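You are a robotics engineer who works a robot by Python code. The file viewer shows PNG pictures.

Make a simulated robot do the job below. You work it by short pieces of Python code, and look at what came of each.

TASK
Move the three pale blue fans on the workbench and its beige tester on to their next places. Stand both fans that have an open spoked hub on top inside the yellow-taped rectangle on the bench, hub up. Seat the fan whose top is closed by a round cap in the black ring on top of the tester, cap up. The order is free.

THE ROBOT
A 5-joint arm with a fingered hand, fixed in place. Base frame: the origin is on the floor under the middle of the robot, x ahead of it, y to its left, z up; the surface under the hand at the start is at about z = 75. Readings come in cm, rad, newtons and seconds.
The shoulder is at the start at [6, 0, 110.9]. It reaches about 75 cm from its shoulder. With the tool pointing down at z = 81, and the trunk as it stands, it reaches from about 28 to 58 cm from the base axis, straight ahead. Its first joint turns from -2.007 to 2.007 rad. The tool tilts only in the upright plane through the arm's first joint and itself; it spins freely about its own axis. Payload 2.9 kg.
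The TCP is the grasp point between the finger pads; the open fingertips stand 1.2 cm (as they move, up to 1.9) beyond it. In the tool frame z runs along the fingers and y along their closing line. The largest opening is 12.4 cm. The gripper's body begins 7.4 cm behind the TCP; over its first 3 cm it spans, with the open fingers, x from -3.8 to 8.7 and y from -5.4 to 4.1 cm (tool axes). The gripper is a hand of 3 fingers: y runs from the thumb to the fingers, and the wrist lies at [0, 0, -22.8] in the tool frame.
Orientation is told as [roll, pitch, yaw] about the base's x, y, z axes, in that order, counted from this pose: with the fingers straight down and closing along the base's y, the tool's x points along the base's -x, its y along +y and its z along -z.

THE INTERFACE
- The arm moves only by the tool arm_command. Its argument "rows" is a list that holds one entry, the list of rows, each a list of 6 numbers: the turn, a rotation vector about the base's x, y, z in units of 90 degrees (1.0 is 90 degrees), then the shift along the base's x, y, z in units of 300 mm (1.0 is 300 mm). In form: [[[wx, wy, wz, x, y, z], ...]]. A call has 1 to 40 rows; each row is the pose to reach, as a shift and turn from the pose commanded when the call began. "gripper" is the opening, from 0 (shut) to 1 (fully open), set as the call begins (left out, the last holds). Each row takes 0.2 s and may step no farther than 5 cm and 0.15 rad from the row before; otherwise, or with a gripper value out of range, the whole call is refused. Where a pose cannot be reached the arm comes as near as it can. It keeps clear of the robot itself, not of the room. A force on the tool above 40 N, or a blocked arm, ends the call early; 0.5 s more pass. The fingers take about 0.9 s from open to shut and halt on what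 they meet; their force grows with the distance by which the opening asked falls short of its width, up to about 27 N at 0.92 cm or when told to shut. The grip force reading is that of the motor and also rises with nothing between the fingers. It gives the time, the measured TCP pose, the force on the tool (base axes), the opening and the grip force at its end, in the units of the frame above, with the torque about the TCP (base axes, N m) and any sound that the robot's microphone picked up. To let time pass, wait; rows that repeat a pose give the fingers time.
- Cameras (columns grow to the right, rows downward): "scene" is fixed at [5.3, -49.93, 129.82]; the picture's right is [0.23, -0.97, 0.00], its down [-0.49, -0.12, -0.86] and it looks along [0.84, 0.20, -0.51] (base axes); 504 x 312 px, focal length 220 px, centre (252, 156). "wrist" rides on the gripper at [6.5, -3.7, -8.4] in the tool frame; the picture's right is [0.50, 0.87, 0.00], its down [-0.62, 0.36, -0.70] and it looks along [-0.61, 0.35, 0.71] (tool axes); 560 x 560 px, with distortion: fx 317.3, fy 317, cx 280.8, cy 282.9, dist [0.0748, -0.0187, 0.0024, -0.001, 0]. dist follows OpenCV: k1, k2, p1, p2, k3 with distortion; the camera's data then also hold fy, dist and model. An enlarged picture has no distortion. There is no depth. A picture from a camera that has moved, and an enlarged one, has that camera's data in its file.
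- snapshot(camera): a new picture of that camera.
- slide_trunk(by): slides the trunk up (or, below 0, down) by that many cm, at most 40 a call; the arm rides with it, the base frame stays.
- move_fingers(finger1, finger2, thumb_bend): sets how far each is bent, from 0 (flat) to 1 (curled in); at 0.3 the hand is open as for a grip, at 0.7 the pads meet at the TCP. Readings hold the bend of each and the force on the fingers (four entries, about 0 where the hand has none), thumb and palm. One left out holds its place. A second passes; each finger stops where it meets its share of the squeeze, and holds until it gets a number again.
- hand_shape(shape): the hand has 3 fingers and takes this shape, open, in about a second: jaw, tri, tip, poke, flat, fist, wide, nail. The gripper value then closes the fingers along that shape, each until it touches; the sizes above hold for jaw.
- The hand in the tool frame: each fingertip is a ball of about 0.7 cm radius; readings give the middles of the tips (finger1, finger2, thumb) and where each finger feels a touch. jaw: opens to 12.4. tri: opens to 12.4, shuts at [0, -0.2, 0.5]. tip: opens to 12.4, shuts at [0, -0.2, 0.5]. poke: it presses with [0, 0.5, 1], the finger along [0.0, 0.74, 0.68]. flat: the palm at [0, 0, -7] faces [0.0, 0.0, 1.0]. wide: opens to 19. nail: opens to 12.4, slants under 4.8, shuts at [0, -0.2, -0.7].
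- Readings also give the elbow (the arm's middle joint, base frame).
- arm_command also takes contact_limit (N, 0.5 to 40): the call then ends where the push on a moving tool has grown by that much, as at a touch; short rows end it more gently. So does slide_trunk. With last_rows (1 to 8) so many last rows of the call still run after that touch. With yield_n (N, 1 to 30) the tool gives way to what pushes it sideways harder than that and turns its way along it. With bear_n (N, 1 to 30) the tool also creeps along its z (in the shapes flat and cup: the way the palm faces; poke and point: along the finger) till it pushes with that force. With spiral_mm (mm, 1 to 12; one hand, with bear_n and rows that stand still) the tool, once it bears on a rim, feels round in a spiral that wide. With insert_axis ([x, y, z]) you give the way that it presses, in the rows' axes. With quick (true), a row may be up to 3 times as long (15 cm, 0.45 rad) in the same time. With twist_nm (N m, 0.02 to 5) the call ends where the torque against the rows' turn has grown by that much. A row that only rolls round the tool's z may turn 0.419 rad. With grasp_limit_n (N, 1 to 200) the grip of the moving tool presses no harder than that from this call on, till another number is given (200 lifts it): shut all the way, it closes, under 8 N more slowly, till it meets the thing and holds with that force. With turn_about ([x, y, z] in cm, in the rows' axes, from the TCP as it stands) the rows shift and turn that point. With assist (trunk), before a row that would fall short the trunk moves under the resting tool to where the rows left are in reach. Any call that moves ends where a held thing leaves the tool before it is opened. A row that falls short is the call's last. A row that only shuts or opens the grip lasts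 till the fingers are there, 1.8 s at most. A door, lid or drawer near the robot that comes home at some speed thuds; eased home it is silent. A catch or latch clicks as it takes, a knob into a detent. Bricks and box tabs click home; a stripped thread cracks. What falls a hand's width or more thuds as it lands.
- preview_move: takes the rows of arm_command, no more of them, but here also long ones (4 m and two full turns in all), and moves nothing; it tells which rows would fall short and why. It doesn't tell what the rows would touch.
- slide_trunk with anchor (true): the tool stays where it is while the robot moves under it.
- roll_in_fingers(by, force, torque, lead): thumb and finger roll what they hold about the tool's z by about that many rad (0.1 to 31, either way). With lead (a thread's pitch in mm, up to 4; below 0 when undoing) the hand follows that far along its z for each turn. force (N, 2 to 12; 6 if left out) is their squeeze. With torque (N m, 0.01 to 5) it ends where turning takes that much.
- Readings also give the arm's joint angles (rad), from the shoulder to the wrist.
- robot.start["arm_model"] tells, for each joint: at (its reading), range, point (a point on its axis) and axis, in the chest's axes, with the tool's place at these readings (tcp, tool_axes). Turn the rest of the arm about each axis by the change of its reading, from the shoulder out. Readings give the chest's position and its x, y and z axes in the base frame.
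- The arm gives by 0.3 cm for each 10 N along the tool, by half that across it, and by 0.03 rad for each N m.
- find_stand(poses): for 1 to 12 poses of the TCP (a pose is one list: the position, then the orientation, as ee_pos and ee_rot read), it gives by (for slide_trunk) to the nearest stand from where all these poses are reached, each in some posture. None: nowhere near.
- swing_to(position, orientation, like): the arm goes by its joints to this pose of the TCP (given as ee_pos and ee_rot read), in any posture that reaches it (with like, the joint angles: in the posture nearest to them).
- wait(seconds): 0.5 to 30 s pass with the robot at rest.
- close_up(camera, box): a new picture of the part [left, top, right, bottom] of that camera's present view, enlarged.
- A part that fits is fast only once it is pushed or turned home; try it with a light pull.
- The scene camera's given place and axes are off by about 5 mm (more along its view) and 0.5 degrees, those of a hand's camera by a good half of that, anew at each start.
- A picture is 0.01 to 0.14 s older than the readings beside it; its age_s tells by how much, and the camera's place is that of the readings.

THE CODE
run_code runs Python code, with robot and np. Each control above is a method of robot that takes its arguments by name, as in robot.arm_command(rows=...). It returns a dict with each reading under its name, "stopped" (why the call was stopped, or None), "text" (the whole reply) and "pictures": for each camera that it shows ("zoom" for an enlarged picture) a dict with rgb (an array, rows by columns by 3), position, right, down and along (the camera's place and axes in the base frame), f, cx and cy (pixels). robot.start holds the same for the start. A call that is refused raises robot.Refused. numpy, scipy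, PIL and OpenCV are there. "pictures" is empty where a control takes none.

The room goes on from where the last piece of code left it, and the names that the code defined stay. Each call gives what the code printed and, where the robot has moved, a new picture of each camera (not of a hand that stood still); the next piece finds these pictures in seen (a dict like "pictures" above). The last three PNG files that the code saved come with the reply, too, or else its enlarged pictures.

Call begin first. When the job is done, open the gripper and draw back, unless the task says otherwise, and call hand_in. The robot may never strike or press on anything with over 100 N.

Request:
begin()

```text
The code runs in /workdir/runs/start0.
time: 0.0
ee_pos: [33.21, -19.28, 113.21]
ee_rot: [0.0, 0.0, -0.001]
ft_force: [0.3, 0.2, 0.2]
wrist_torque: [-0.03, -0.01, -0.02]
grip_width: 12.38
grip_force: 0.1
shape: jaw
bend: [0.3, 0.3, 0.3]
finger forces: [0.1, 0.1, 0.0, 0.1, 0.0, 0.0]
fingertips: [[5.88, 3.44, 0.56], [-5.86, 3.44, 0.51], [-0.05, -6.96, 0.44]]
joint angles: [0.618, 0.257, 0.0, 1.567, 0.0, 1.318, -2.189]
elbow: [14.66, -6.07, 138.47]
trunk travel left (down, up): [-65.0, 34.0]
chest position: [-0.06, 0.12, 110.89]
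chest axes: [[1.0, 0.0, -0.0001], [0.0, 1.0, -0.0004], [0.0001, 0.0004, 1.0]]
at 0 s; pictures: scene, wrist
```

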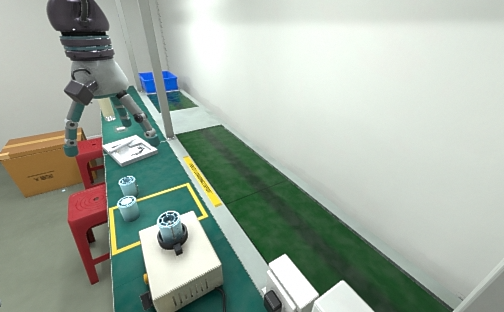

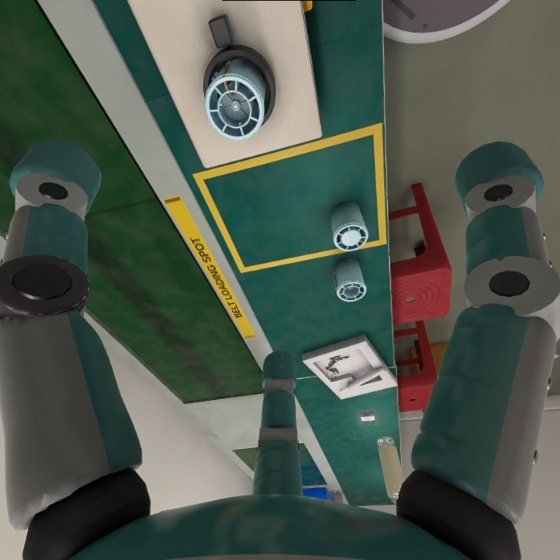

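```python
print({k:v for k,v in robot.start.items() if k not in ('pictures','text')})
for c,p in robot.start['pictures'].items():
    print(c,{k:v for k,v in p.items() if k!='rgb'})
a=robot.close_up(camera='scene',box=[90,160,240,310])
b=robot.close_up(camera='wrist',box=[300,190,400,310])
c=robot.close_up(camera='wrist',box=[170,10,310,150])
print(a['text'])
```

```text
{'stopped': None, 'time': 0.0, 'ee_pos': [33.21, -19.28, 113.21], 'ee_rot': [0.0, 0.0, -0.001], 'ft_force': [0.3, 0.2, 0.2], 'wrist_torque': [-0.03, -0.01, -0.02], 'grip_width': 12.38, 'grip_force': 0.1, 'shape': 'jaw', 'bend': [0.3, 0.3, 0.3], 'finger forces': [0.1, 0.1, 0.0, 0.1, 0.0, 0.0], 'fingertips': [[5.88, 3.44, 0.56], [-5.86, 3.44, 0.51], [-0.05, -6.96, 0.44]], 'joint angles': [0.618, 0.257, 0.0, 1.567, 0.0, 1.318, -2.189], 'elbow': [14.66, -6.07, 138.47], 'trunk travel left (down, up)': [-65.0, 34.0], 'chest position': [-0.06, 0.12, 110.89], 'chest axes': [[1.0, 0.0, -0.0001], [0.0, 1.0, -0.0004], [0.0001, 0.0004, 1.0]], 'arm_model': {'at': [0.61837, 0.25656, 0.0, 1.56765, 0.0, 1.31737, -2.18917], 'range': [[-1.95477, 1.95477], [-0.31416, 2.70526], [0.0, 0.0], [0.03491, 2.56563], [0.0, 0.0], [-2.00713, 2.00713], [-3.00197, 3.00197]], 'point': [[5.99, -0.04, -9.99], [5.99, -0.05, 0.01], [7.81, -1.35, 8.54], [14.66, -6.23, 27.59], [21.04, -10.77, 28.97], [33.18, -19.4, 25.11], [33.18, -19.4, 18.11]], 'axis': [[0.0001, 0.0004, -1.0], [0.5797, 0.8148, 0.0004], [0.0, 0.0, 0.0], [0.5797, 0.8148, 0.0004], [0.0, 0.0, 0.0], [0.5797, 0.8148, 0.0004], [0.0001, 0.0004, -1.0]], 'slides': [False, False, False, False, False, False, False], 'tcp': [33.18, -19.39, 2.29], 'tool_axes': [[-1.0, 0.0, -0.0001], [0.0, 1.0, 0.0004], [0.0001, 0.0004, -1.0]]}}
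scene {'position': array([  5.3 , -49.93, 129.82]), 'right': array([ 0.2304, -0.9731,  0.    ]), 'down': array([-0.4935, -0.1168, -0.8618]), 'along': array([ 0.8387,  0.1985, -0.5072]), 'f': 219.6, 'cx': 252.0, 'cy': 156.0, 'age_s': 0.039}
wrist {'position': array([ 26.75, -23.02, 121.64]), 'right': array([-0.5011,  0.8653, -0.002 ]), 'down': array([0.6156, 0.3581, 0.702 ]), 'along': array([ 0.6082,  0.3506, -0.7121]), 'f': 317.3, 'cx': 280.8, 'cy': 282.9, 'fy': 317.0, 'dist': array([ 0.0748, -0.0187,  0.0024, -0.001 ,  0.    ]), 'model': 'radial', 'age_s': 0.031}
2.08 times; it has an f, cx and cy of its own
at 0 s; pictures: 002_zoom.png, 003_zoom.png, 004_zoom.png
```

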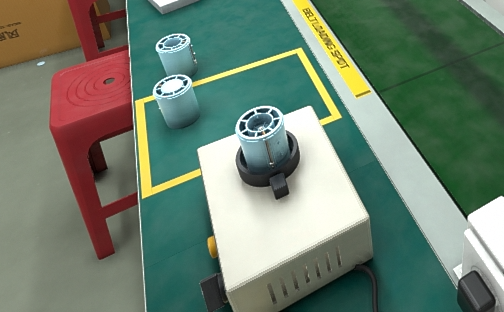

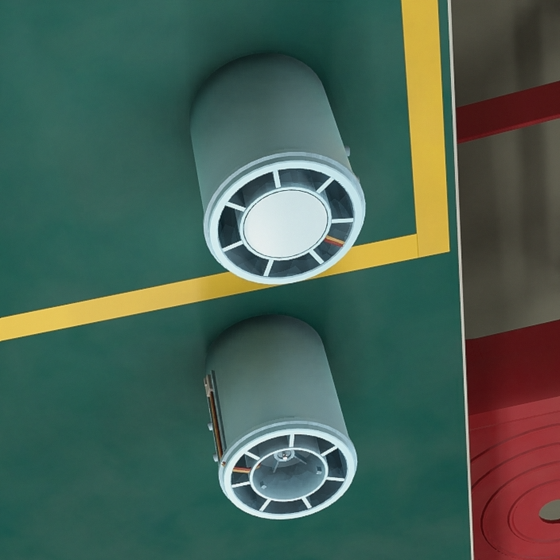

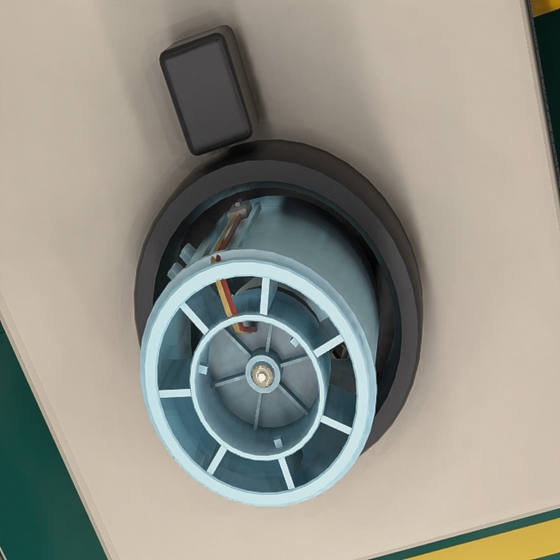

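```python
import cv2
from PIL import Image
from scipy.spatial.transform import Rotation as Rot
def ray(p,u,v):
    if 'dist' in p and p.get('dist') is not None and np.any(p['dist']):
        K=np.array([[p['f'],0,p['cx']],[0,p.get('fy',p['f']),p['cy']],[0,0,1]])
        x,y=cv2.undistortPoints(np.array([[[u,v]]],float),K,np.array(p['dist'],float))[0,0]
    else:
        x=(u-p['cx'])/p['f'];y=(v-p['cy'])/p.get('fy',p['f'])
    d=x*np.array(p['right'])+y*np.array(p['down'])+np.array(p['along'])
    return np.array(p['position'],float),d/np.linalg.norm(d)
def onz(p,u,v,z):
    o,d=ray(p,u,v);return o+d*(z-o[2])/d[2]
def tri(*obs):
    A=np.zeros((3,3));b=np.zeros(3);R=[]
    for p,u,v in obs:
        o,d=ray(p,u,v);M=np.eye(3)-np.outer(d,d);A+=M;b+=M@o;R.append((o,M))
    X=np.linalg.solve(A,b)
    return X,[round(float(np.linalg.norm(M@(X-o))),2) for o,M in R]
def proj(p,X):
    X=np.atleast_2d(X)-np.array(p['position'])
    c=np.stack([X@np.array(p['right']),X@np.array(p['down']),X@np.array(p['along'])],1)
    K=np.array([[p['f'],0,p['cx']],[0,p.get('fy',p['f']),p['cy']],[0,0,1]])
    dist=np.array(p['dist'],float) if p.get('dist') is not None else np.zeros(5)
    return cv2.projectPoints(c,np.zeros(3),np.zeros(3),K,dist)[0][:,0]
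np.set_printoptions(precision=2,suppress=True)
A=a['pictures']['zoom'];B=b['pictures']['zoom'];C=c['pictures']['zoom']
for p in (A,B,C): print({k:v for k,v in p.items() if k!='rgb'})
print('cap',tri((A,173,85),(B,285,223)))
print('far',tri((A,173,42.5),(B,288,474)))
print('tester fan',tri((A,259,122),(C,257,385)))
W=robot.start['pictures']['wrist'];S=robot.start['pictures']['scene']
print('corners')
print(tri((A,142,197),(W,381,124)))
print(tri((A,135,101),(W,386,244)))
print(tri((A,302,48),(W,241,272)))
print(tri((A,341,118),(W,193,174)))
print('tester corners',tri((A,197,148),(W,322,136)),tri((A,312,106),(W,204,168)))
```

```text
{'position': array([  5.3 , -49.93, 129.82]), 'right': array([ 0.23, -0.97,  0.  ]), 'down': array([-0.49, -0.12, -0.86]), 'along': array([ 0.84,  0.2 , -0.51]), 'f': 456.8, 'cx': 433.0, 'cy': -8.3, 'age_s': 0.039}
{'position': array([ 26.75, -23.02, 121.64]), 'right': array([-0.5 ,  0.87, -0.  ]), 'down': array([0.62, 0.36, 0.7 ]), 'along': array([ 0.61,  0.35, -0.71]), 'f': 1484.6, 'cx': -41.1, 'cy': 433.3, 'age_s': 0.031}
{'position': array([ 26.75, -23.02, 121.64]), 'right': array([-0.5 ,  0.87, -0.  ]), 'down': array([0.62, 0.36, 0.7 ]), 'along': array([ 0.61,  0.35, -0.71]), 'f': 1291.2, 'cx': 442.2, 'cy': 1082.0, 'age_s': 0.031}
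cap (array([46.44, -0.04, 83.22]), [0.32, 0.32])
far (array([55.57,  7.49, 83.12]), [0.31, 0.31])
tester fan (array([ 36.69, -22.17,  90.9 ]), [0.16, 0.16])
corners
(array([33.21, -4.25, 76.57]), [0.11, 0.11])
(array([47.54, 10.04, 76.83]), [0.19, 0.19])
(array([68.26, -8.61, 75.13]), [0.38, 0.38])
(array([ 52.98, -23.46,  75.42]), [0.16, 0.16])
tester corners (array([ 36.32, -12.42,  84.45]), [0.18, 0.18]) (array([ 47.02, -22.5 ,  83.48]), [0.19, 0.19])
at 0 s; pictures: none, as the robot has not moved
```

```python
R0=np.diag([-1.,1,-1])
def Rof(rot): return Rot.from_euler('xyz',rot).as_matrix()@R0
st={'r':robot.start}
def brief(r):
    keys=['stopped','ee_pos','ee_rot','ft_force','wrist_torque','grip_width','grip_force','finger forces','fingertips','joint angles']
    print(' | '.join(f"{k}={r.get(k)}" for k in keys))
def mkrows(pos,rot,step=3.0,rstep=0.12,hold=0):
    r=st['r'];p0=np.array(r['ee_pos']);Ra=Rof(r['ee_rot'])
    dp=np.array(pos,float)-p0
    rv=Rot.from_matrix(Rof(rot)@Ra.T).as_rotvec() if rot is not None else np.zeros(3)
    n=int(max(1,np.ceil(np.linalg.norm(dp)/step),np.ceil(np.linalg.norm(rv)/rstep)))
    rows=[list(map(float,np.r_[rv*(i/n)/(np.pi/2),dp*(i/n)/30])) for i in range(1,n+1)]
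    rows+= [rows[-1]]*hold
    return rows
def move(pos,yaw=None,rot=None,step=3.0,rstep=0.12,hold=0,quiet=False,**kw):
    if yaw is not None: rot=[0,0,yaw]
    rows=mkrows(pos,rot,step,rstep,hold)
    assert len(rows)<=40,len(rows)
    r=robot.arm_command(rows=[rows],**kw);st['r']=r
    if not quiet or r['stopped']: brief(r)
    return r
def grip(g,n=3,**kw):
    r=robot.arm_command(rows=[[[0]*6]*n],gripper=g,**kw);st['r']=r;brief(r);return r
views={}
def snap(name,cam='wrist'):
    r=robot.snapshot(camera=cam);p=r['pictures'][cam];p['ee']=(st['r']['ee_pos'],st['r']['ee_rot']);views[name]=p;return p
def zoom(name,box,cam='wrist',save=True):
    r=robot.close_up(camera=cam,box=[int(x) for x in box]);p=r['pictures']['zoom'];p['ee']=(st['r']['ee_pos'],st['r']['ee_rot']);views[name]=p
    if save: Image.fromarray(p['rgb']).save(name+'.png')
    return p
def zoomat(name,X,half,cam='wrist',save=True):
    p=snap('_tmp',cam);u,v=proj(p,X)[0]
    H,Wd=p['rgb'].shape[:2]
    u=np.clip(u,half,Wd-half);v=np.clip(v,half,H-half)
    return zoom(name,[u-half,v-half,u+half,v+half],cam,save)
r=move([36.7,-22.2,103],yaw=0)
print(r['text'])
z=zoomat('t1',[36.7,-22.2,88],90)
```

```text
stopped=None | ee_pos=[36.76, -22.24, 102.91] | ee_rot=[0.0, 0.002, -0.001] | ft_force=[0.0, 0.4, 0.8] | wrist_torque=[-0.01, -0.01, 0.0] | grip_width=12.38 | grip_force=0.1 | finger forces=[0.1, 0.0, 0.0, 0.1, 0.1, 0.0] | fingertips=[[5.88, 3.44, 0.56], [-5.86, 3.44, 0.51], [-0.05, -6.96, 0.44]] | joint angles=[0.628, 0.504, 0.0, 1.628, 0.0, 1.009, -2.199]
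time: 1.4
ee_pos: [36.76, -22.24, 102.91]
ee_rot: [0.0, 0.002, -0.001]
ft_force: [0.0, 0.4, 0.8]
wrist_torque: [-0.01, -0.01, 0.0]
grip_width: 12.38
grip_force: 0.1
shape: jaw
bend: [0.3, 0.3, 0.3]
finger forces: [0.1, 0.0, 0.0, 0.1, 0.1, 0.0]
fingertips: [[5.88, 3.44, 0.56], [-5.86, 3.44, 0.51], [-0.05, -6.96, 0.44]]
joint angles: [0.628, 0.504, 0.0, 1.628, 0.0, 1.009, -2.199]
elbow: [19.77, -10.12, 135.03]
joints allow a turn about the tool's z of: [5.061, -0.698]
trunk travel left (down, up): [-65.0, 34.0]
chest position: [-0.04, 0.1, 110.89]
chest axes: [[1.0, 0.0, -0.0003], [0.0, 1.0, -0.0003], [0.0003, 0.0003, 1.0]]
at 1 s; pictures: scene, wrist, t1.png
```

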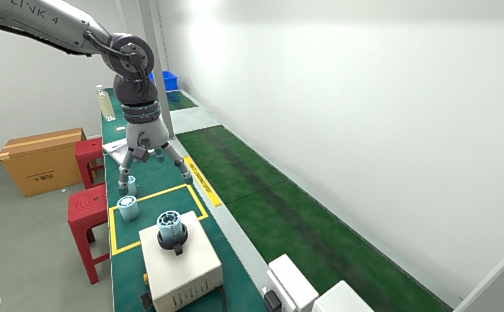

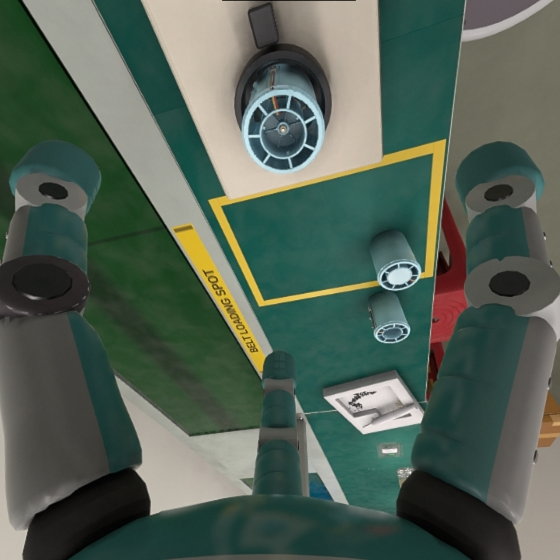

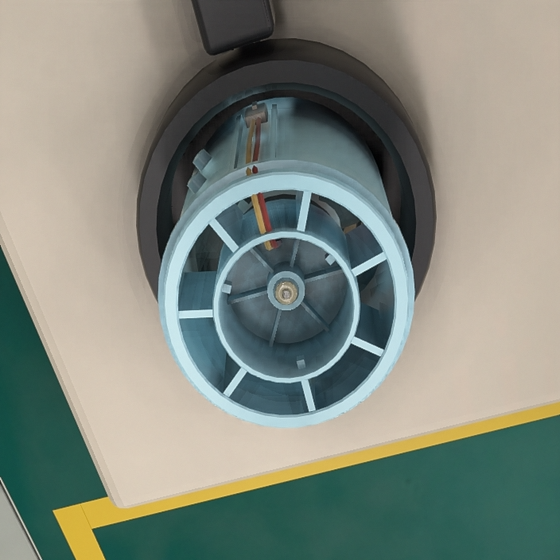

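```python
snap('w1')
move([36.7,-22.2,103],yaw=-1.57,rstep=0.14)
snap('w2');z=zoomat('t2',[36.7,-22.2,88],90)
move([36.7,-22.2,103],yaw=-3.1,rstep=0.14)
snap('w3');z=zoomat('t3',[36.7,-22.2,88],90)
Image.fromarray(views['w2']['rgb']).save('w2.png')
```

```text
stopped=None | ee_pos=[36.63, -22.2, 103.03] | ee_rot=[0.001, 0.0, -1.574] | ft_force=[-0.5, -0.7, 1.1] | wrist_torque=[0.04, -0.01, 0.04] | grip_width=12.38 | grip_force=0.0 | finger forces=[0.1, 0.0, 0.0, 0.0, 0.0, 0.0] | fingertips=[[5.88, 3.44, 0.56], [-5.86, 3.44, 0.51], [-0.05, -6.96, 0.44]] | joint angles=[0.627, 0.499, 0.0, 1.634, 0.0, 1.009, -0.627]
stopped=None | ee_pos=[36.72, -22.18, 102.99] | ee_rot=[-0.004, -0.004, -3.093] | ft_force=[0.2, 0.0, -0.4] | wrist_torque=[-0.02, 0.01, 0.02] | grip_width=12.38 | grip_force=0.0 | finger forces=[0.1, 0.0, 0.1, 0.0, 0.1, 0.1] | fingertips=[[5.88, 3.44, 0.56], [-5.86, 3.44, 0.51], [-0.05, -6.96, 0.44]] | joint angles=[0.628, 0.504, 0.0, 1.62, 0.0, 1.023, 0.894]
at 7 s; pictures: scene, wrist, t2.png, t3.png, w2.png
```

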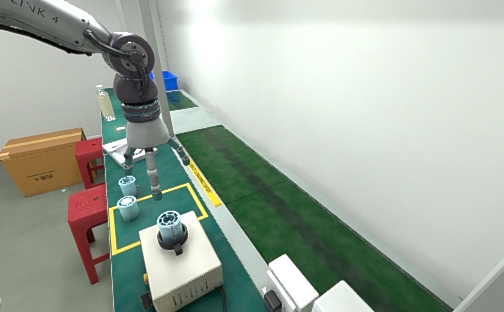

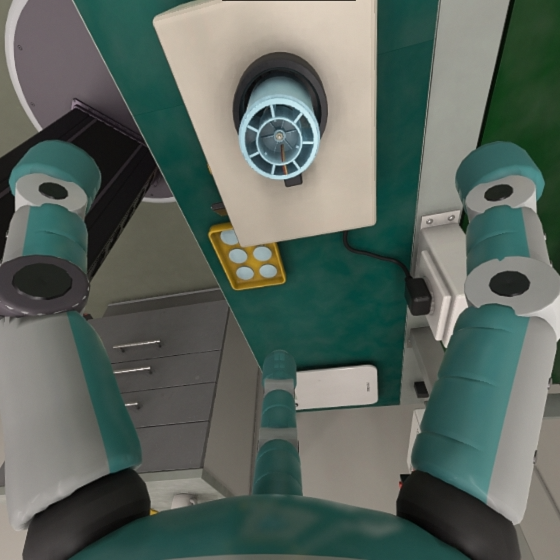

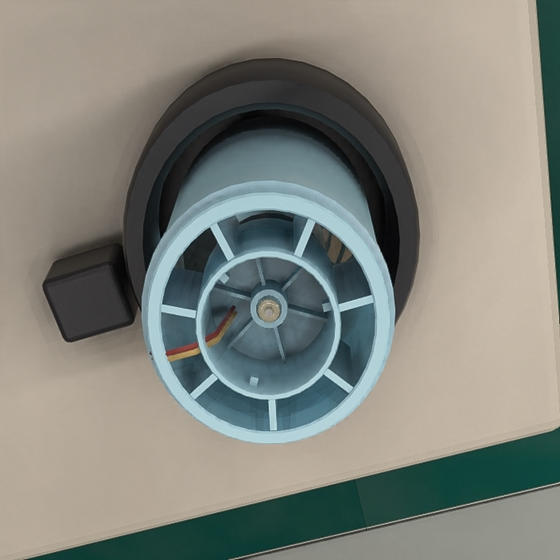

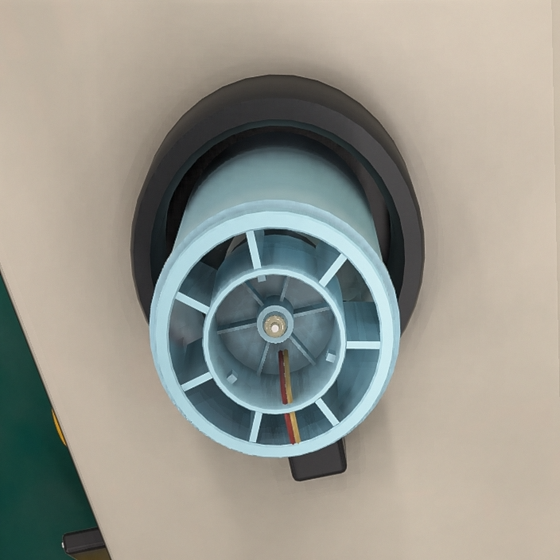

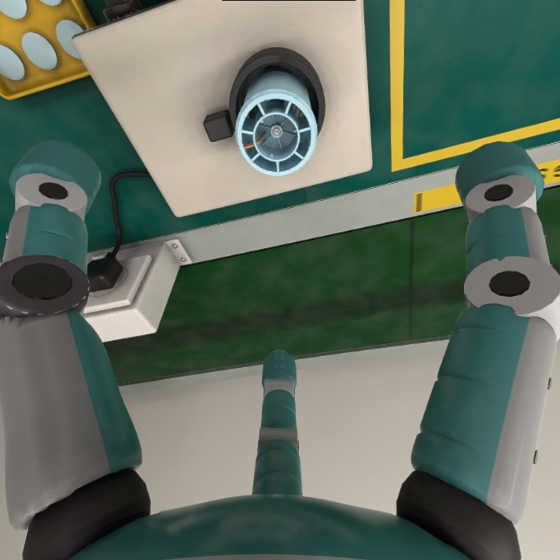

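```python
V=views
print('shaft',tri((V['t1'],286,293),(V['t2'],268,311),(V['t3'],275,327)))
print('hub ring',tri((V['t1'],287.5,307),(V['t2'],268.5,324),(V['t3'],274.5,341.5)))
from scipy.optimize import least_squares
def fitcirc(obs,x0,fixz=None,fixr=None):
    def res(x):
        z=x[2] if fixz is None else fixz; rr=x[3] if fixr is None else fixr
        out=[]
        for p,pts in obs:
            for u,v in pts:
                q=onz(p,u,v,z);out.append(np.hypot(q[0]-x[0],q[1]-x[1])-rr)
        return out
    s=least_squares(res,x0);return s.x,np.round(s.fun,2)
print('top rim',fitcirc([(V['t1'],[(164,310),(414,310),(290,428),(288,186)]),(V['t2'],[(146,330),(394,325),(270,443),(270,207)]),(V['t3'],[(153,340),(396,340),(275,458),(275,225)])],[36.7,-22.2,91,2.5]))
print('ring inner',fitcirc([(V['t1'],[(160,215),(290,84),(414,215),(200,122),(380,125)]),(V['t2'],[(143,230),(270,102),(398,230),(180,143),(360,143)]),(V['t3'],[(152,250),(275,120),(403,250),(190,158),(365,160)])],[36.7,-22.2,86,3.5]))
print('tester corner',tri((V['w1'],229,198),(V['w2'],372,172)), tri((V['w2'],177,217),(V['w3'],375,224)), tri((V['w2'],72,37),(V['w3'],241,246)), tri((V['w1'],383,162),(V['w3'],153,17)))
print('rect corner',tri((V['w1'],208,200),(V['w2'],393,171),(W,193,174)))
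```

```text
shaft (array([ 36.38, -22.29,  90.21]), [0.08, 0.09, 0.04])
hub ring (array([ 36.38, -22.27,  90.98]), [0.08, 0.1, 0.03])
top rim (array([ 36.39, -22.27,  91.49,   2.33]), array([ 0.01,  0.16, -0.16,  0.  ,  0.01,  0.17,  0.01, -0.18,  0.09,
        0.04, -0.08, -0.07]))
ring inner (array([ 36.38, -22.26,  86.58,   2.92]), array([-0.06,  0.07,  0.04,  0.02,  0.12, -0.05, -0.08,  0.07, -0.1 ,
       -0.02, -0.01,  0.01,  0.  , -0.  , -0.01]))
tester corner (array([ 45.94, -22.68,  84.65]), [0.29, 0.29]) (array([ 32.85, -35.61,  84.94]), [0.0, 0.0]) (array([ 23.02, -25.83,  84.67]), [0.04, 0.04]) (array([ 36.1 , -12.56,  84.33]), [0.12, 0.12])
rect corner (array([ 52.15, -23.57,  76.45]), [0.24, 0.16, 0.22])
at 7 s; pictures: none, as the robot has not moved
```

```python
move([47,-2,100],yaw=-3.0)
snap('w4');zoomat('c1',[46.4,0,81],70,save=False);zoomat('f1',[55.5,7.5,81],60,save=False)
move([50,3,97],yaw=-1.5,rstep=0.14)
snap('w5');zoomat('c2',[46.4,0,81],70,save=False);zoomat('f2',[55.5,7.5,81],70,save=False)
move([50,0,97],yaw=0.3,rstep=0.14)
snap('w6');zoomat('c3',[46.4,0,81],70,save=False);zoomat('f3',[55.5,7.5,81],70,save=False)
def mosaic(names,fn):
    Image.fromarray(np.hstack([views[n]['rgb'] for n in names])).save(fn)
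mosaic(['w4','w5','w6'],'m1.png');mosaic(['c1','c2','c3'],'m2.png');mosaic(['f1','f2','f3'],'m3.png')
```

```text
stopped=None | ee_pos=[46.9, -2.07, 100.08] | ee_rot=[0.003, 0.0, -3.0] | ft_force=[-0.3, -0.2, -0.4] | wrist_torque=[-0.04, 0.01, 0.01] | grip_width=12.38 | grip_force=0.1 | finger forces=[0.1, 0.1, 0.1, 0.1, 0.0, 0.0] | fingertips=[[5.88, 3.44, 0.56], [-5.86, 3.44, 0.51], [-0.05, -6.96, 0.44]] | joint angles=[0.054, 0.637, 0.0, 1.513, 0.0, 0.99, 1.375]
stopped=None | ee_pos=[49.91, 3.04, 97.01] | ee_rot=[-0.001, -0.002, -1.495] | ft_force=[0.2, 0.3, 0.1] | wrist_torque=[0.03, 0.02, 0.0] | grip_width=12.38 | grip_force=0.0 | finger forces=[0.1, 0.0, 0.0, 0.1, 0.0, 0.0] | fingertips=[[5.88, 3.44, 0.56], [-5.86, 3.44, 0.51], [-0.05, -6.96, 0.44]] | joint angles=[-0.066, 0.792, 0.0, 1.344, 0.0, 1.004, -0.01]
stopped=None | ee_pos=[50.15, -0.06, 96.99] | ee_rot=[0.002, 0.001, 0.294] | ft_force=[0.3, 0.4, 0.5] | wrist_torque=[-0.02, 0.02, 0.04] | grip_width=12.38 | grip_force=0.1 | finger forces=[0.0, 0.0, 0.1, 0.0, 0.0, 0.1] | fingertips=[[5.88, 3.44, 0.56], [-5.86, 3.44, 0.51], [-0.05, -6.96, 0.44]] | joint angles=[0.003, 0.792, 0.0, 1.347, 0.0, 1.004, -1.869]
at 16 s; pictures: scene, wrist, m1.png, m2.png, m3.png
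```

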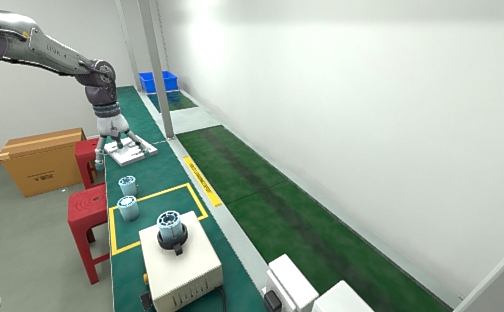

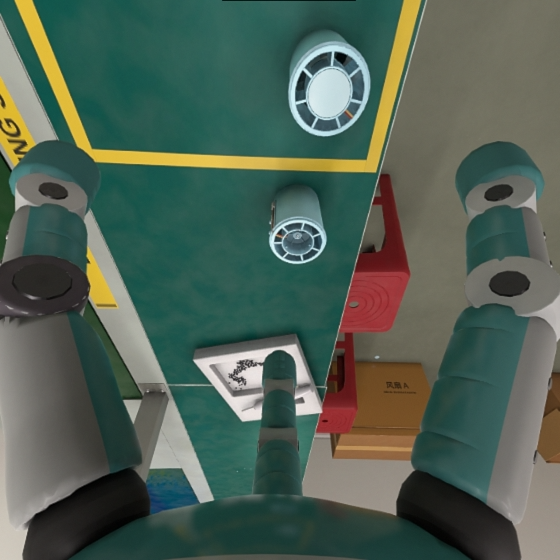

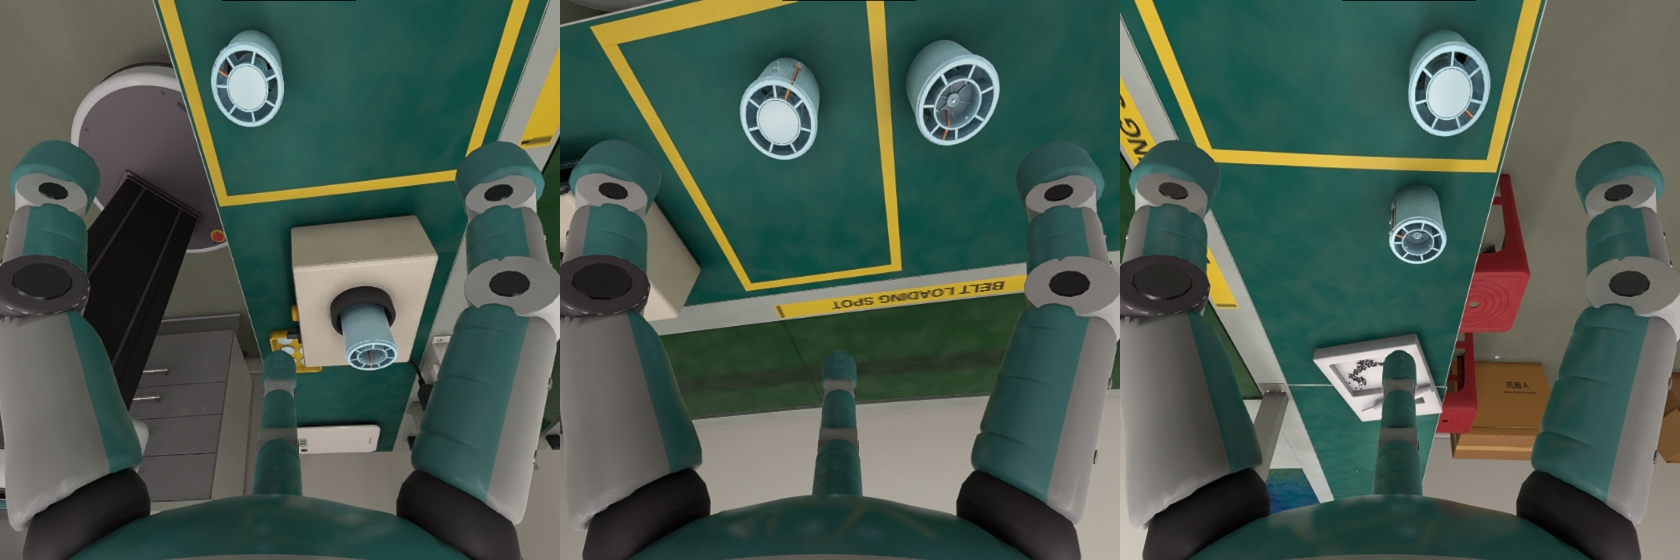

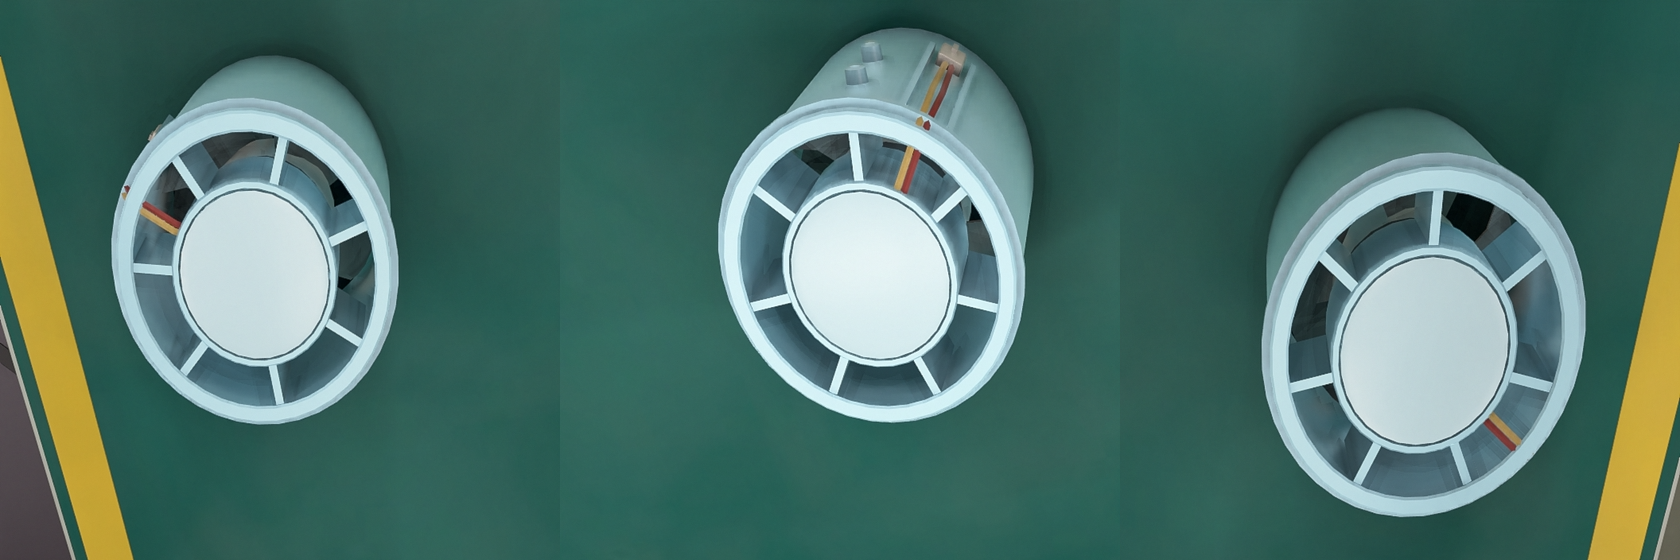

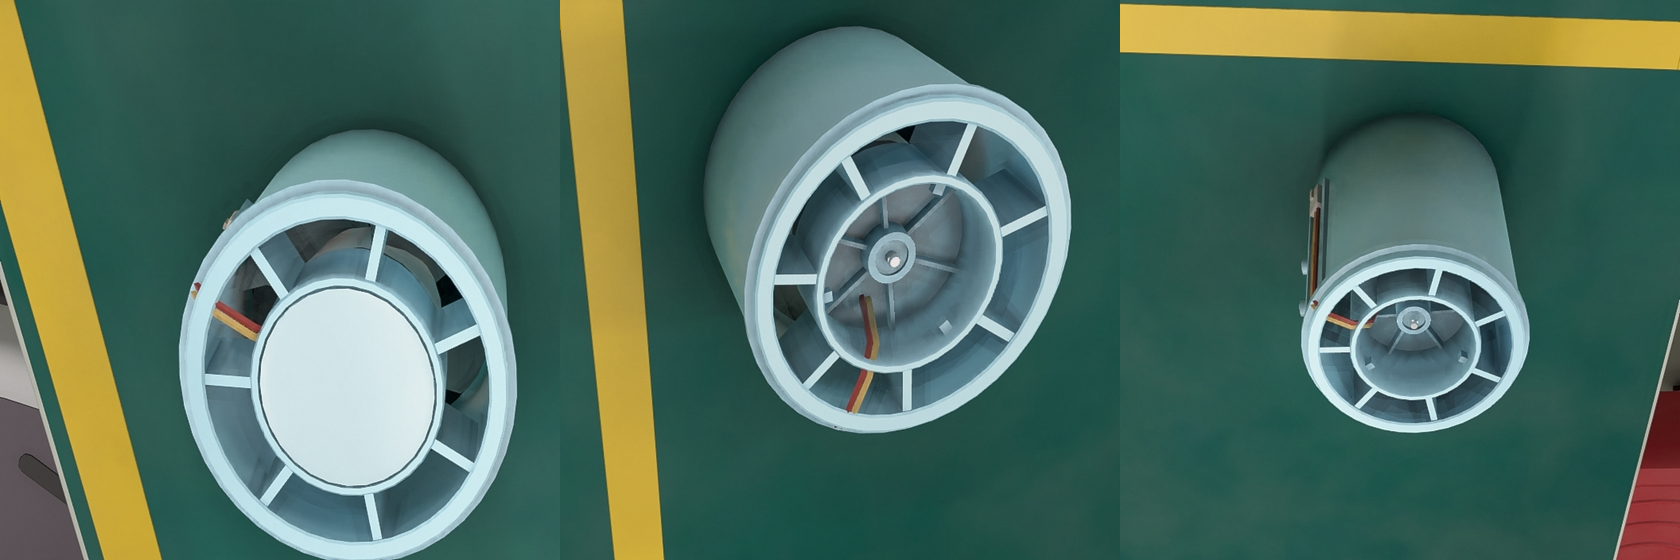

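```python
print('cap',tri((V['c1'],254.5,274),(V['c2'],870.5-560,275),(V['c3'],1424-1120,350.5)))
print('far',tri((V['f2'],909.5-560,272.5),(V['f3'],1415.5-1120,347.5),(B,288,474)))
print('cap rim',fitcirc([(V['c1'],[(117,262),(391,280),(265,423),(245,111)]),(V['c2'],[(724-560,250),(1017-560,285),(890-560,421),(850-560,111)]),(V['c3'],[(1270-1120,375),(1578-1120,318),(1400-1120,516),(1445-1120,168)])],[46,0,83,2.4]))
print('c near-left in',tri((V['w4'],226,196),(V['w5'],617-560,44)))
print('c near-left out',tri((V['w4'],219,206),(V['w5'],590-560,28),(V['w1'],445,140)))
print('c far-left out',tri((V['w6'],378,172),(V['w1'],434,277),(W,386,244)))
print('c far-right out',tri((V['w5'],901-560,270),(V['w1'],259,306),(W,241,272)))
print('c near-right out',tri((V['w5'],746-560,291),(V['w1'],208,200),(V['w2'],393,171)))
```

```text
cap (array([46.66,  0.75, 82.69]), [0.22, 0.18, 0.09])
far (array([55.81,  8.24, 82.43]), [0.05, 0.05, 0.03])
cap rim (array([46.69,  0.75, 82.92,  2.4 ]), array([-0.02,  0.04,  0.29, -0.25, -0.17,  0.16, -0.16,  0.14,  0.08,
       -0.13,  0.07, -0.07]))
c near-left in (array([35.13, -3.59, 76.45]), [0.28, 0.28])
c near-left out (array([33.04, -3.94, 75.56]), [0.26, 0.31, 0.06])
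c far-left out (array([47.88, 11.27, 75.5 ]), [0.08, 0.13, 0.17])
c far-right out (array([67.51, -8.72, 75.39]), [0.09, 0.17, 0.15])
c near-right out (array([ 52.89, -23.77,  75.18]), [0.08, 0.23, 0.21])
at 16 s; pictures: none, as the robot has not moved
```

```python
W['ee']=(robot.start['ee_pos'],robot.start['ee_rot']);B['ee']=W['ee'];C['ee']=W['ee']
V['w0']=W;V['B']=B;V['C']=C
pts={
'shaft':[('t1',286,293),('t2',268,311),('t3',275,327),('C',262,376)],
'hub':[('t1',287.5,307),('t2',268.5,324),('t3',274.5,341.5),('C',257.5,385),('w4',371.5,355)],
'cap':[('c1',254.5,274),('c2',310.5,275),('c3',304,350.5),('B',285,223),('f1',347,387),('w1',399.5,274.5)],
'far':[('f2',349.5,272.5),('f3',295.5,347.5),('B',288,474),('w1',393,332)],
'nl':[('w4',219,206),('w5',30,28),('w1',445,140),('w0',381.5,124)],
'fl':[('w6',378,172),('w1',434,277),('w0',386,244)],
'fr':[('w5',341,270),('w1',259,306),('w0',241,272)],
'nr':[('w5',186,291),('w1',208,200),('w2',393,171),('w0',193,174)],
}
def corr(p,m):
    q=dict(p);Rt=Rof(p['ee'][1])
    dR=Rt@Rot.from_rotvec(m[:3]).as_matrix()@Rt.T
    for k in('right','down','along'): q[k]=dR@np.array(p[k])
    q['position']=np.array(p['position'])+Rt@m[3:6]
    return q
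def bundle():
    names=list(pts);X0=np.concatenate([tri(*[(V[n],u,v) for n,u,v in pts[k]])[0] for k in names])
    def res(x):
        m=x[:6];out=list(m[:3]/0.005)+list(m[3:]/0.3)
        for i,k in enumerate(names):
            X=x[6+3*i:9+3*i]
            for n,u,v in pts[k]:
                o,d=ray(corr(V[n],m),u,v);w=X-o;L=np.linalg.norm(w)
                sig=np.hypot(0.05,L*np.hypot(0.002,1.0/V[n]['f']))
                out+=list((w-d*(w@d))/sig)
        return out
    s=least_squares(res,np.r_[np.zeros(6),X0])
    print('m',np.degrees(s.x[:3]),s.x[3:6],'rms',np.sqrt(np.mean(s.fun**2)))
    for i,k in enumerate(names): print(k,s.x[6+3*i:9+3*i],tri(*[(corr(V[n],s.x[:6]),u,v) for n,u,v in pts[k]])[1])
    return s.x[:6]
M=bundle()
```

```text
m [0.18 0.32 0.18] [ 0.22 -0.11 -0.02] rms 0.47930798238969863
shaft [ 36.38 -22.28  89.14] [0.12, 0.06, 0.05, 0.08]
hub [ 36.36 -22.27  89.98] [0.11, 0.07, 0.05, 0.06, 0.05]
cap [46.54  0.79 81.43] [0.03, 0.01, 0.07, 0.15, 0.03, 0.19]
far [56.01  8.51 81.37] [0.05, 0.1, 0.11, 0.23]
nl [32.78 -3.76 74.86] [0.03, 0.03, 0.12, 0.12]
fl [47.64 11.19 75.06] [0.08, 0.12, 0.17]
fr [67.72 -8.86 74.53] [0.11, 0.1, 0.08]
nr [ 52.76 -23.78  74.61] [0.05, 0.19, 0.24, 0.05]
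at 16 s; pictures: none, as the robot has not moved
```

```python
cv=lambda n:corr(V[n],M)
print('top rim',fitcirc([(cv('t1'),[(164,310),(414,310),(290,428),(288,186)]),(cv('t2'),[(146,330),(394,325),(270,443),(270,207)]),(cv('t3'),[(153,340),(396,340),(275,458),(275,225)])],[36.7,-22.2,91,2.5],fixz=90))
print('ring inner',fitcirc([(cv('t1'),[(160,215),(290,84),(414,215),(200,122),(380,125)]),(cv('t2'),[(143,230),(270,102),(398,230),(180,143),(360,143)]),(cv('t3'),[(152,250),(275,120),(403,250),(190,158),(365,160)])],[36.7,-22.2,86,3.5]))
print('tester corner',tri((cv('w1'),229,198),(cv('w2'),372,172)), tri((cv('w2'),177,217),(cv('w3'),375,224)), tri((cv('w2'),72,37),(cv('w3'),241,246)), tri((cv('w1'),383,162),(cv('w3'),153,17)))
print('block',tri((cv('t2'),90,302),(cv('C'),205,92)))
for n,u,v in [('t1',252,172),('t2',150,354),('t3',296,455)]:
    q=onz(cv(n),u,v,90)-[36.37,-22.27,0];print('tester wire dir',np.degrees(np.arctan2(q[1],q[0])))
q=onz(cv('c2'),363,123,81.4)-[46.54,.79,0];print('cap wire',np.degrees(np.arctan2(q[1],q[0])))
q=onz(cv('f2'),292,412,81.4)-[56.0,8.5,0];print('far wire',np.degrees(np.arctan2(q[1],q[0])))
for g in (0.7,0.5,0.35):
    r=grip(g,n=3)
r=robot.hand_shape(shape='tri');st['r']=r;brief(r)
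for g in (0.7,0.5,0.35):
    r=grip(g,n=3)
```

```text
top rim (array([ 36.39, -22.32,  -9.63,   2.5 ]), array([-0.03,  0.21,  0.01, -0.17,  0.03,  0.18,  0.11, -0.3 ,  0.16,
       -0.03,  0.07, -0.23]))
ring inner (array([ 36.36, -22.26,  85.2 ,   3.08]), array([-0.05,  0.07,  0.04,  0.02,  0.11, -0.04, -0.08,  0.07, -0.1 ,
       -0.02, -0.  ,  0.01, -0.01,  0.01, -0.01]))
tester corner (array([ 46.47, -22.74,  83.05]), [0.3, 0.3]) (array([ 32.57, -36.35,  83.33]), [0.0, 0.0]) (array([ 22.17, -26.02,  82.96]), [0.01, 0.01]) (array([ 36.1 , -12.  ,  82.73]), [0.11, 0.11])
block (array([ 33.05, -25.72,  84.8 ]), [0.01, 0.01])
tester wire dir -136.1376957708632
tester wire dir -135.30498888731654
tester wire dir -137.36813579582102
cap wire 97.75867309202022
far wire -68.00296024762095
stopped=None | ee_pos=[50.14, -0.05, 97.01] | ee_rot=[0.002, 0.001, 0.292] | ft_force=[-0.2, 0.7, 0.4] | wrist_torque=[0.02, 0.0, 0.01] | grip_width=8.48 | grip_force=0.0 | finger forces=[0.0, 0.0, 0.0, 0.0, 0.0, 0.1] | fingertips=[[4.29, 2.45, 0.49], [-4.27, 2.57, 0.54], [-0.03, -4.91, 0.49]] | joint angles=[0.003, 0.791, 0.0, 1.347, 0.0, 1.004, -1.868]
stopped=None | ee_pos=[50.14, -0.05, 97.01] | ee_rot=[0.002, 0.001, 0.292] | ft_force=[-0.6, 0.0, 0.2] | wrist_torque=[0.03, -0.01, 0.0] | grip_width=6.12 | grip_force=0.1 | finger forces=[0.1, 0.1, 0.0, 0.0, 0.0, 0.0] | fingertips=[[3.15, 1.94, 0.47], [-3.21, 1.89, 0.52], [-0.01, -3.82, 0.53]] | joint angles=[0.003, 0.791, 0.0, 1.347, 0.0, 1.004, -1.868]
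stopped=None | ee_pos=[50.14, -0.05, 97.01] | ee_rot=[0.002, 0.001, 0.292] | ft_force=[-0.6, -0.3, 0.8] | wrist_torque=[0.04, -0.01, 0.01] | grip_width=4.25 | grip_force=0.0 | finger forces=[0.0, 0.0, 0.0, 0.1, 0.0, 0.0] | fingertips=[[2.53, 1.4, 0.52], [-2.45, 1.37, 0.55], [0.01, -2.82, 0.51]] | joint angles=[0.003, 0.791, 0.0, 1.347, 0.0, 1.004, -1.868]
stopped=None | ee_pos=[50.14, -0.05, 97.01] | ee_rot=[0.002, 0.001, 0.292] | ft_force=[0.6, 1.0, -0.9] | wrist_torque=[-0.05, -0.01, 0.01] | grip_width=11.88 | grip_force=0.0 | finger forces=[0.1, 0.0, 0.0, 0.1, 0.1, 0.0] | fingertips=[[5.89, 3.5, 0.52], [-5.9, 3.38, 0.48], [-0.06, -6.83, 0.51]] | joint angles=[0.003, 0.791, 0.0, 1.347, 0.0, 1.004, -1.868]
stopped=None | ee_pos=[50.14, -0.05, 97.01] | ee_rot=[0.002, 0.001, 0.292] | ft_force=[0.2, -0.3, 0.2] | wrist_torque=[0.0, 0.0, 0.0] | grip_width=8.55 | grip_force=0.1 | finger forces=[0.0, 0.1, 0.0, 0.1, 0.0, 0.0] | fingertips=[[4.29, 2.47, 0.54], [-4.27, 2.48, 0.47], [-0.07, -4.99, 0.51]] | joint angles=[0.003, 0.791, 0.0, 1.347, 0.0, 1.004, -1.868]
stopped=None | ee_pos=[50.14, -0.05, 97.01] | ee_rot=[0.002, 0.001, 0.292] | ft_force=[-0.4, -1.1, 0.9] | wrist_torque=[-0.01, 0.01, 0.0] | grip_width=6.16 | grip_force=0.0 | finger forces=[0.0, 0.0, 0.0, 0.0, 0.0, 0.0] | fingertips=[[3.17, 1.87, 0.54], [-3.22, 1.96, 0.52], [0.02, -3.73, 0.48]] | joint angles=[0.003, 0.791, 0.0, 1.347, 0.0, 1.004, -1.868]
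stopped=None | ee_pos=[50.14, -0.05, 97.01] | ee_rot=[0.002, 0.001, 0.292] | ft_force=[0.1, -0.6, 0.3] | wrist_torque=[-0.02, 0.0, -0.05] | grip_width=4.27 | grip_force=0.1 | finger forces=[0.1, 0.0, 0.1, 0.1, 0.0, 0.1] | fingertips=[[2.5, 1.32, 0.51], [-2.39, 1.42, 0.47], [-0.05, -2.82, 0.45]] | joint angles=[0.003, 0.791, 0.0, 1.347, 0.0, 1.004, -1.868]
at 25 s; pictures: scene, wrist
```

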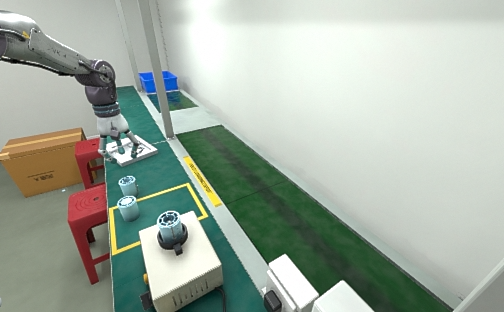

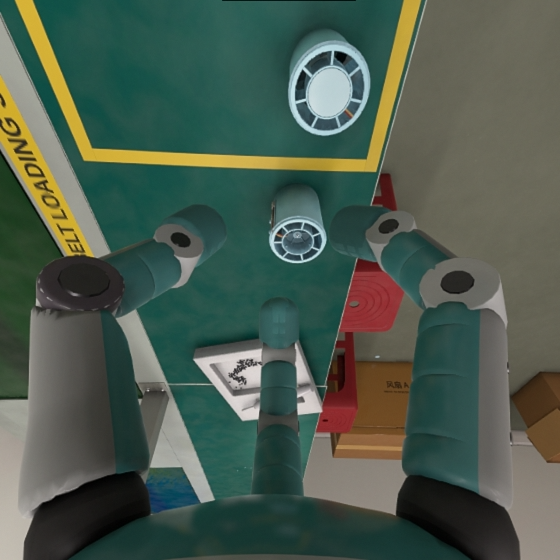

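```python
T=np.array([36.37,-22.27])
move([*T,98],yaw=-1.66,gripper=0.72,rstep=0.14)
move([*T,93],yaw=-1.66,step=2)
snap('a1');Image.fromarray(V['a1']['rgb']).save('a1.png')
move([*T,88.3],yaw=-1.66,step=1,contact_limit=5)
z=zoom('s1',[130,170,220,260],cam='scene')
```

```text
stopped=None | ee_pos=[36.4, -22.25, 97.9] | ee_rot=[-0.001, 0.001, -1.655] | ft_force=[-0.1, -0.2, -0.6] | wrist_torque=[0.02, -0.01, 0.0] | grip_width=8.66 | grip_force=0.1 | finger forces=[0.0, 0.1, 0.0, 0.1, 0.1, 0.1] | fingertips=[[4.46, 2.5, 0.56], [-4.42, 2.48, 0.54], [0.02, -5.04, 0.53]] | joint angles=[0.632, 0.578, 0.0, 1.744, 0.0, 0.82, -0.546]
stopped=None | ee_pos=[36.42, -22.33, 93.27] | ee_rot=[0.0, -0.001, -1.663] | ft_force=[0.1, 0.5, -0.3] | wrist_torque=[-0.02, 0.0, -0.02] | grip_width=8.66 | grip_force=0.0 | finger forces=[0.0, 0.1, 0.1, 0.0, 0.1, 0.1] | fingertips=[[4.46, 2.5, 0.56], [-4.42, 2.48, 0.54], [0.02, -5.04, 0.53]] | joint angles=[0.634, 0.681, 0.0, 1.794, 0.0, 0.665, -0.541]
stopped=None | ee_pos=[36.51, -22.25, 88.14] | ee_rot=[0.0, -0.001, -1.663] | ft_force=[0.0, -0.8, -0.1] | wrist_torque=[-0.02, -0.03, 0.01] | grip_width=8.66 | grip_force=0.1 | finger forces=[0.0, 0.1, 0.0, 0.1, 0.0, 0.0] | fingertips=[[4.46, 2.5, 0.56], [-4.42, 2.48, 0.54], [0.02, -5.04, 0.53]] | joint angles=[0.634, 0.806, 0.0, 1.812, 0.0, 0.524, -0.539]
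at 33 s; pictures: scene, wrist, a1.png, s1.png
```

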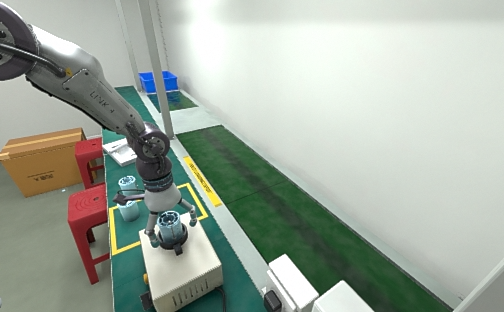

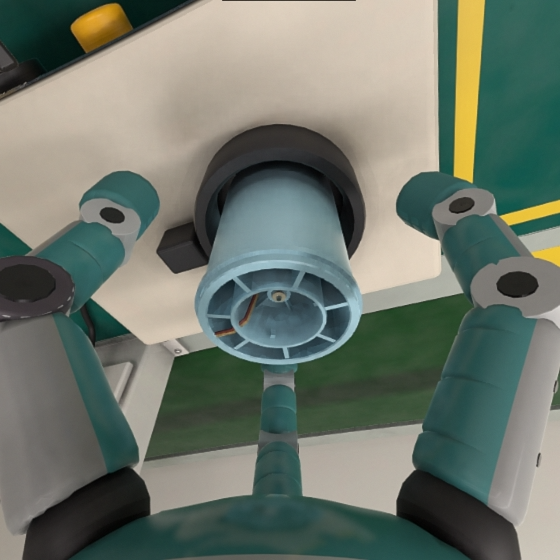

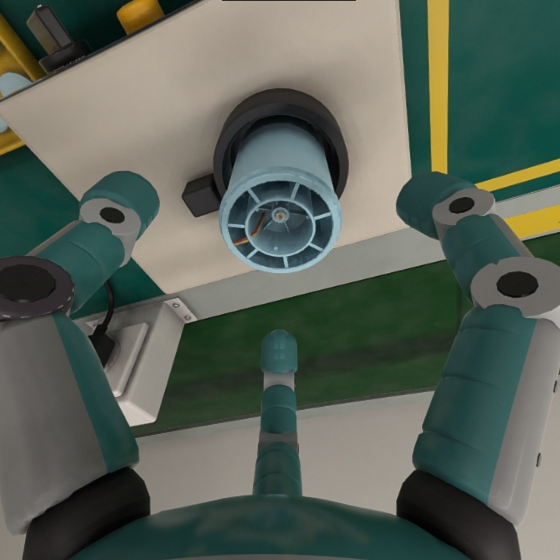

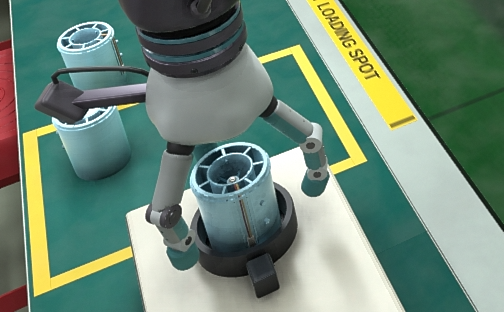

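```python
snap('a2')
pts['hub']+= [('a1',281,227.5),('a2',279,313.5)]
pts['shaft']+=[('a1',281,215.5),('a2',278.5,296)]
M=bundle()
st['cmd']=(np.array(st['r']['ee_pos']),Rof(st['r']['ee_rot']))
def move(pos,yaw=None,rot=None,step=3.0,rstep=0.12,hold=0,quiet=False,meas=False,**kw):
    if yaw is not None: rot=[0,0,yaw]
    p0,Ra=st['cmd']
    if meas: p0,Ra=np.array(st['r']['ee_pos']),Rof(st['r']['ee_rot'])
    dp=np.array(pos,float)-p0
    Rb=Rof(rot) if rot is not None else Ra
    rv=Rot.from_matrix(Rb@Ra.T).as_rotvec()
    n=int(max(1,np.ceil(np.linalg.norm(dp)/step),np.ceil(np.linalg.norm(rv)/rstep)))
    rows=[list(map(float,np.r_[rv*(i/n)/(np.pi/2),dp*(i/n)/30])) for i in range(1,n+1)]
    rows+= [rows[-1]]*hold
    assert len(rows)<=40,len(rows)
    r=robot.arm_command(rows=[rows],**kw);st['r']=r
    if r['stopped'] or np.linalg.norm(np.array(r['ee_pos'])-pos)>0.6:
        st['cmd']=(np.array(r['ee_pos']),Rof(r['ee_rot']));print('!!',r['text'][:600])
    else: st['cmd']=(np.array(pos,float),Rb)
    if not quiet or r['stopped']: brief(r)
    return r
move([*T,88.2],yaw=-1.66)
r=grip(0.0,n=8,grasp_limit_n=10)
print(r['text'])
```

```text
m [0.23 0.23 0.15] [ 0.25 -0.09 -0.02] rms 0.4825111983149394
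shaft [ 36.37 -22.28  89.21] [0.12, 0.06, 0.06, 0.09, 0.02, 0.05]
hub [ 36.37 -22.28  90.03] [0.13, 0.07, 0.06, 0.06, 0.04, 0.08, 0.05]
cap [46.54  0.78 81.46] [0.03, 0.02, 0.07, 0.15, 0.03, 0.2]
far [56.    8.51 81.41] [0.04, 0.1, 0.12, 0.23]
nl [32.79 -3.78 74.9 ] [0.05, 0.03, 0.13, 0.14]
fl [47.64 11.19 75.07] [0.08, 0.13, 0.18]
fr [67.73 -8.85 74.59] [0.09, 0.1, 0.07]
nr [ 52.76 -23.78  74.67] [0.04, 0.19, 0.21, 0.04]
stopped=None | ee_pos=[36.29, -22.21, 88.12] | ee_rot=[-0.001, 0.0, -1.655] | ft_force=[-0.8, -0.3, 0.7] | wrist_torque=[-0.05, 0.01, -0.01] | grip_width=8.66 | grip_force=0.0 | finger forces=[0.1, 0.0, 0.1, 0.1, 0.1, 0.0] | fingertips=[[4.46, 2.5, 0.56], [-4.42, 2.48, 0.54], [0.02, -5.04, 0.53]] | joint angles=[0.637, 0.801, 0.0, 1.819, 0.0, 0.522, -0.552]
stopped=None | ee_pos=[36.29, -22.21, 88.1] | ee_rot=[0.0, 0.0, -1.654] | ft_force=[-0.8, 0.1, 0.1] | wrist_torque=[0.02, 0.03, -0.03] | grip_width=4.69 | grip_force=9.3 | finger forces=[9.8, 9.9, 0.0, 0.1, 8.2, 0.0] | fingertips=[[2.56, 1.45, 0.48], [-2.54, 1.53, 0.44], [0.0, -2.76, 0.37]] | joint angles=[0.637, 0.803, 0.0, 1.817, 0.0, 0.522, -0.552]
time: 37.1
ee_pos: [36.29, -22.21, 88.1]
ee_rot: [0.0, 0.0, -1.654]
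ft_force: [-0.8, 0.1, 0.1]
mean force: [0.09, 0.07, -0.05]
wrist_torque: [0.02, 0.03, -0.03]
grip_width: 4.69
grip_force: 9.3
shape: tri
bend: [0.55, 0.55, 0.55]
finger forces: [9.8, 9.9, 0.0, 0.1, 8.2, 0.0]
fingertips: [[2.56, 1.45, 0.48], [-2.54, 1.53, 0.44], [0.0, -2.76, 0.37]]
touch: [[2.24, 1.23, 0.5], [-2.27, 1.4, 0.47], [0.01, -2.46, 0.36]]
joint angles: [0.637, 0.803, 0.0, 1.817, 0.0, 0.522, -0.552]
elbow: [24.9, -13.75, 129.02]
joints allow a turn about the tool's z of: [3.491, -2.443]
trunk travel left (down, up): [-65.0, 34.0]
chest position: [0.1, 0.02, 110.85]
chest axes: [[1.0, 0.0, -0.0006], [0.0, 1.0, -0.0001], [0.0006, 0.0001, 1.0]]
at 37 s; pictures: scene, wrist
```

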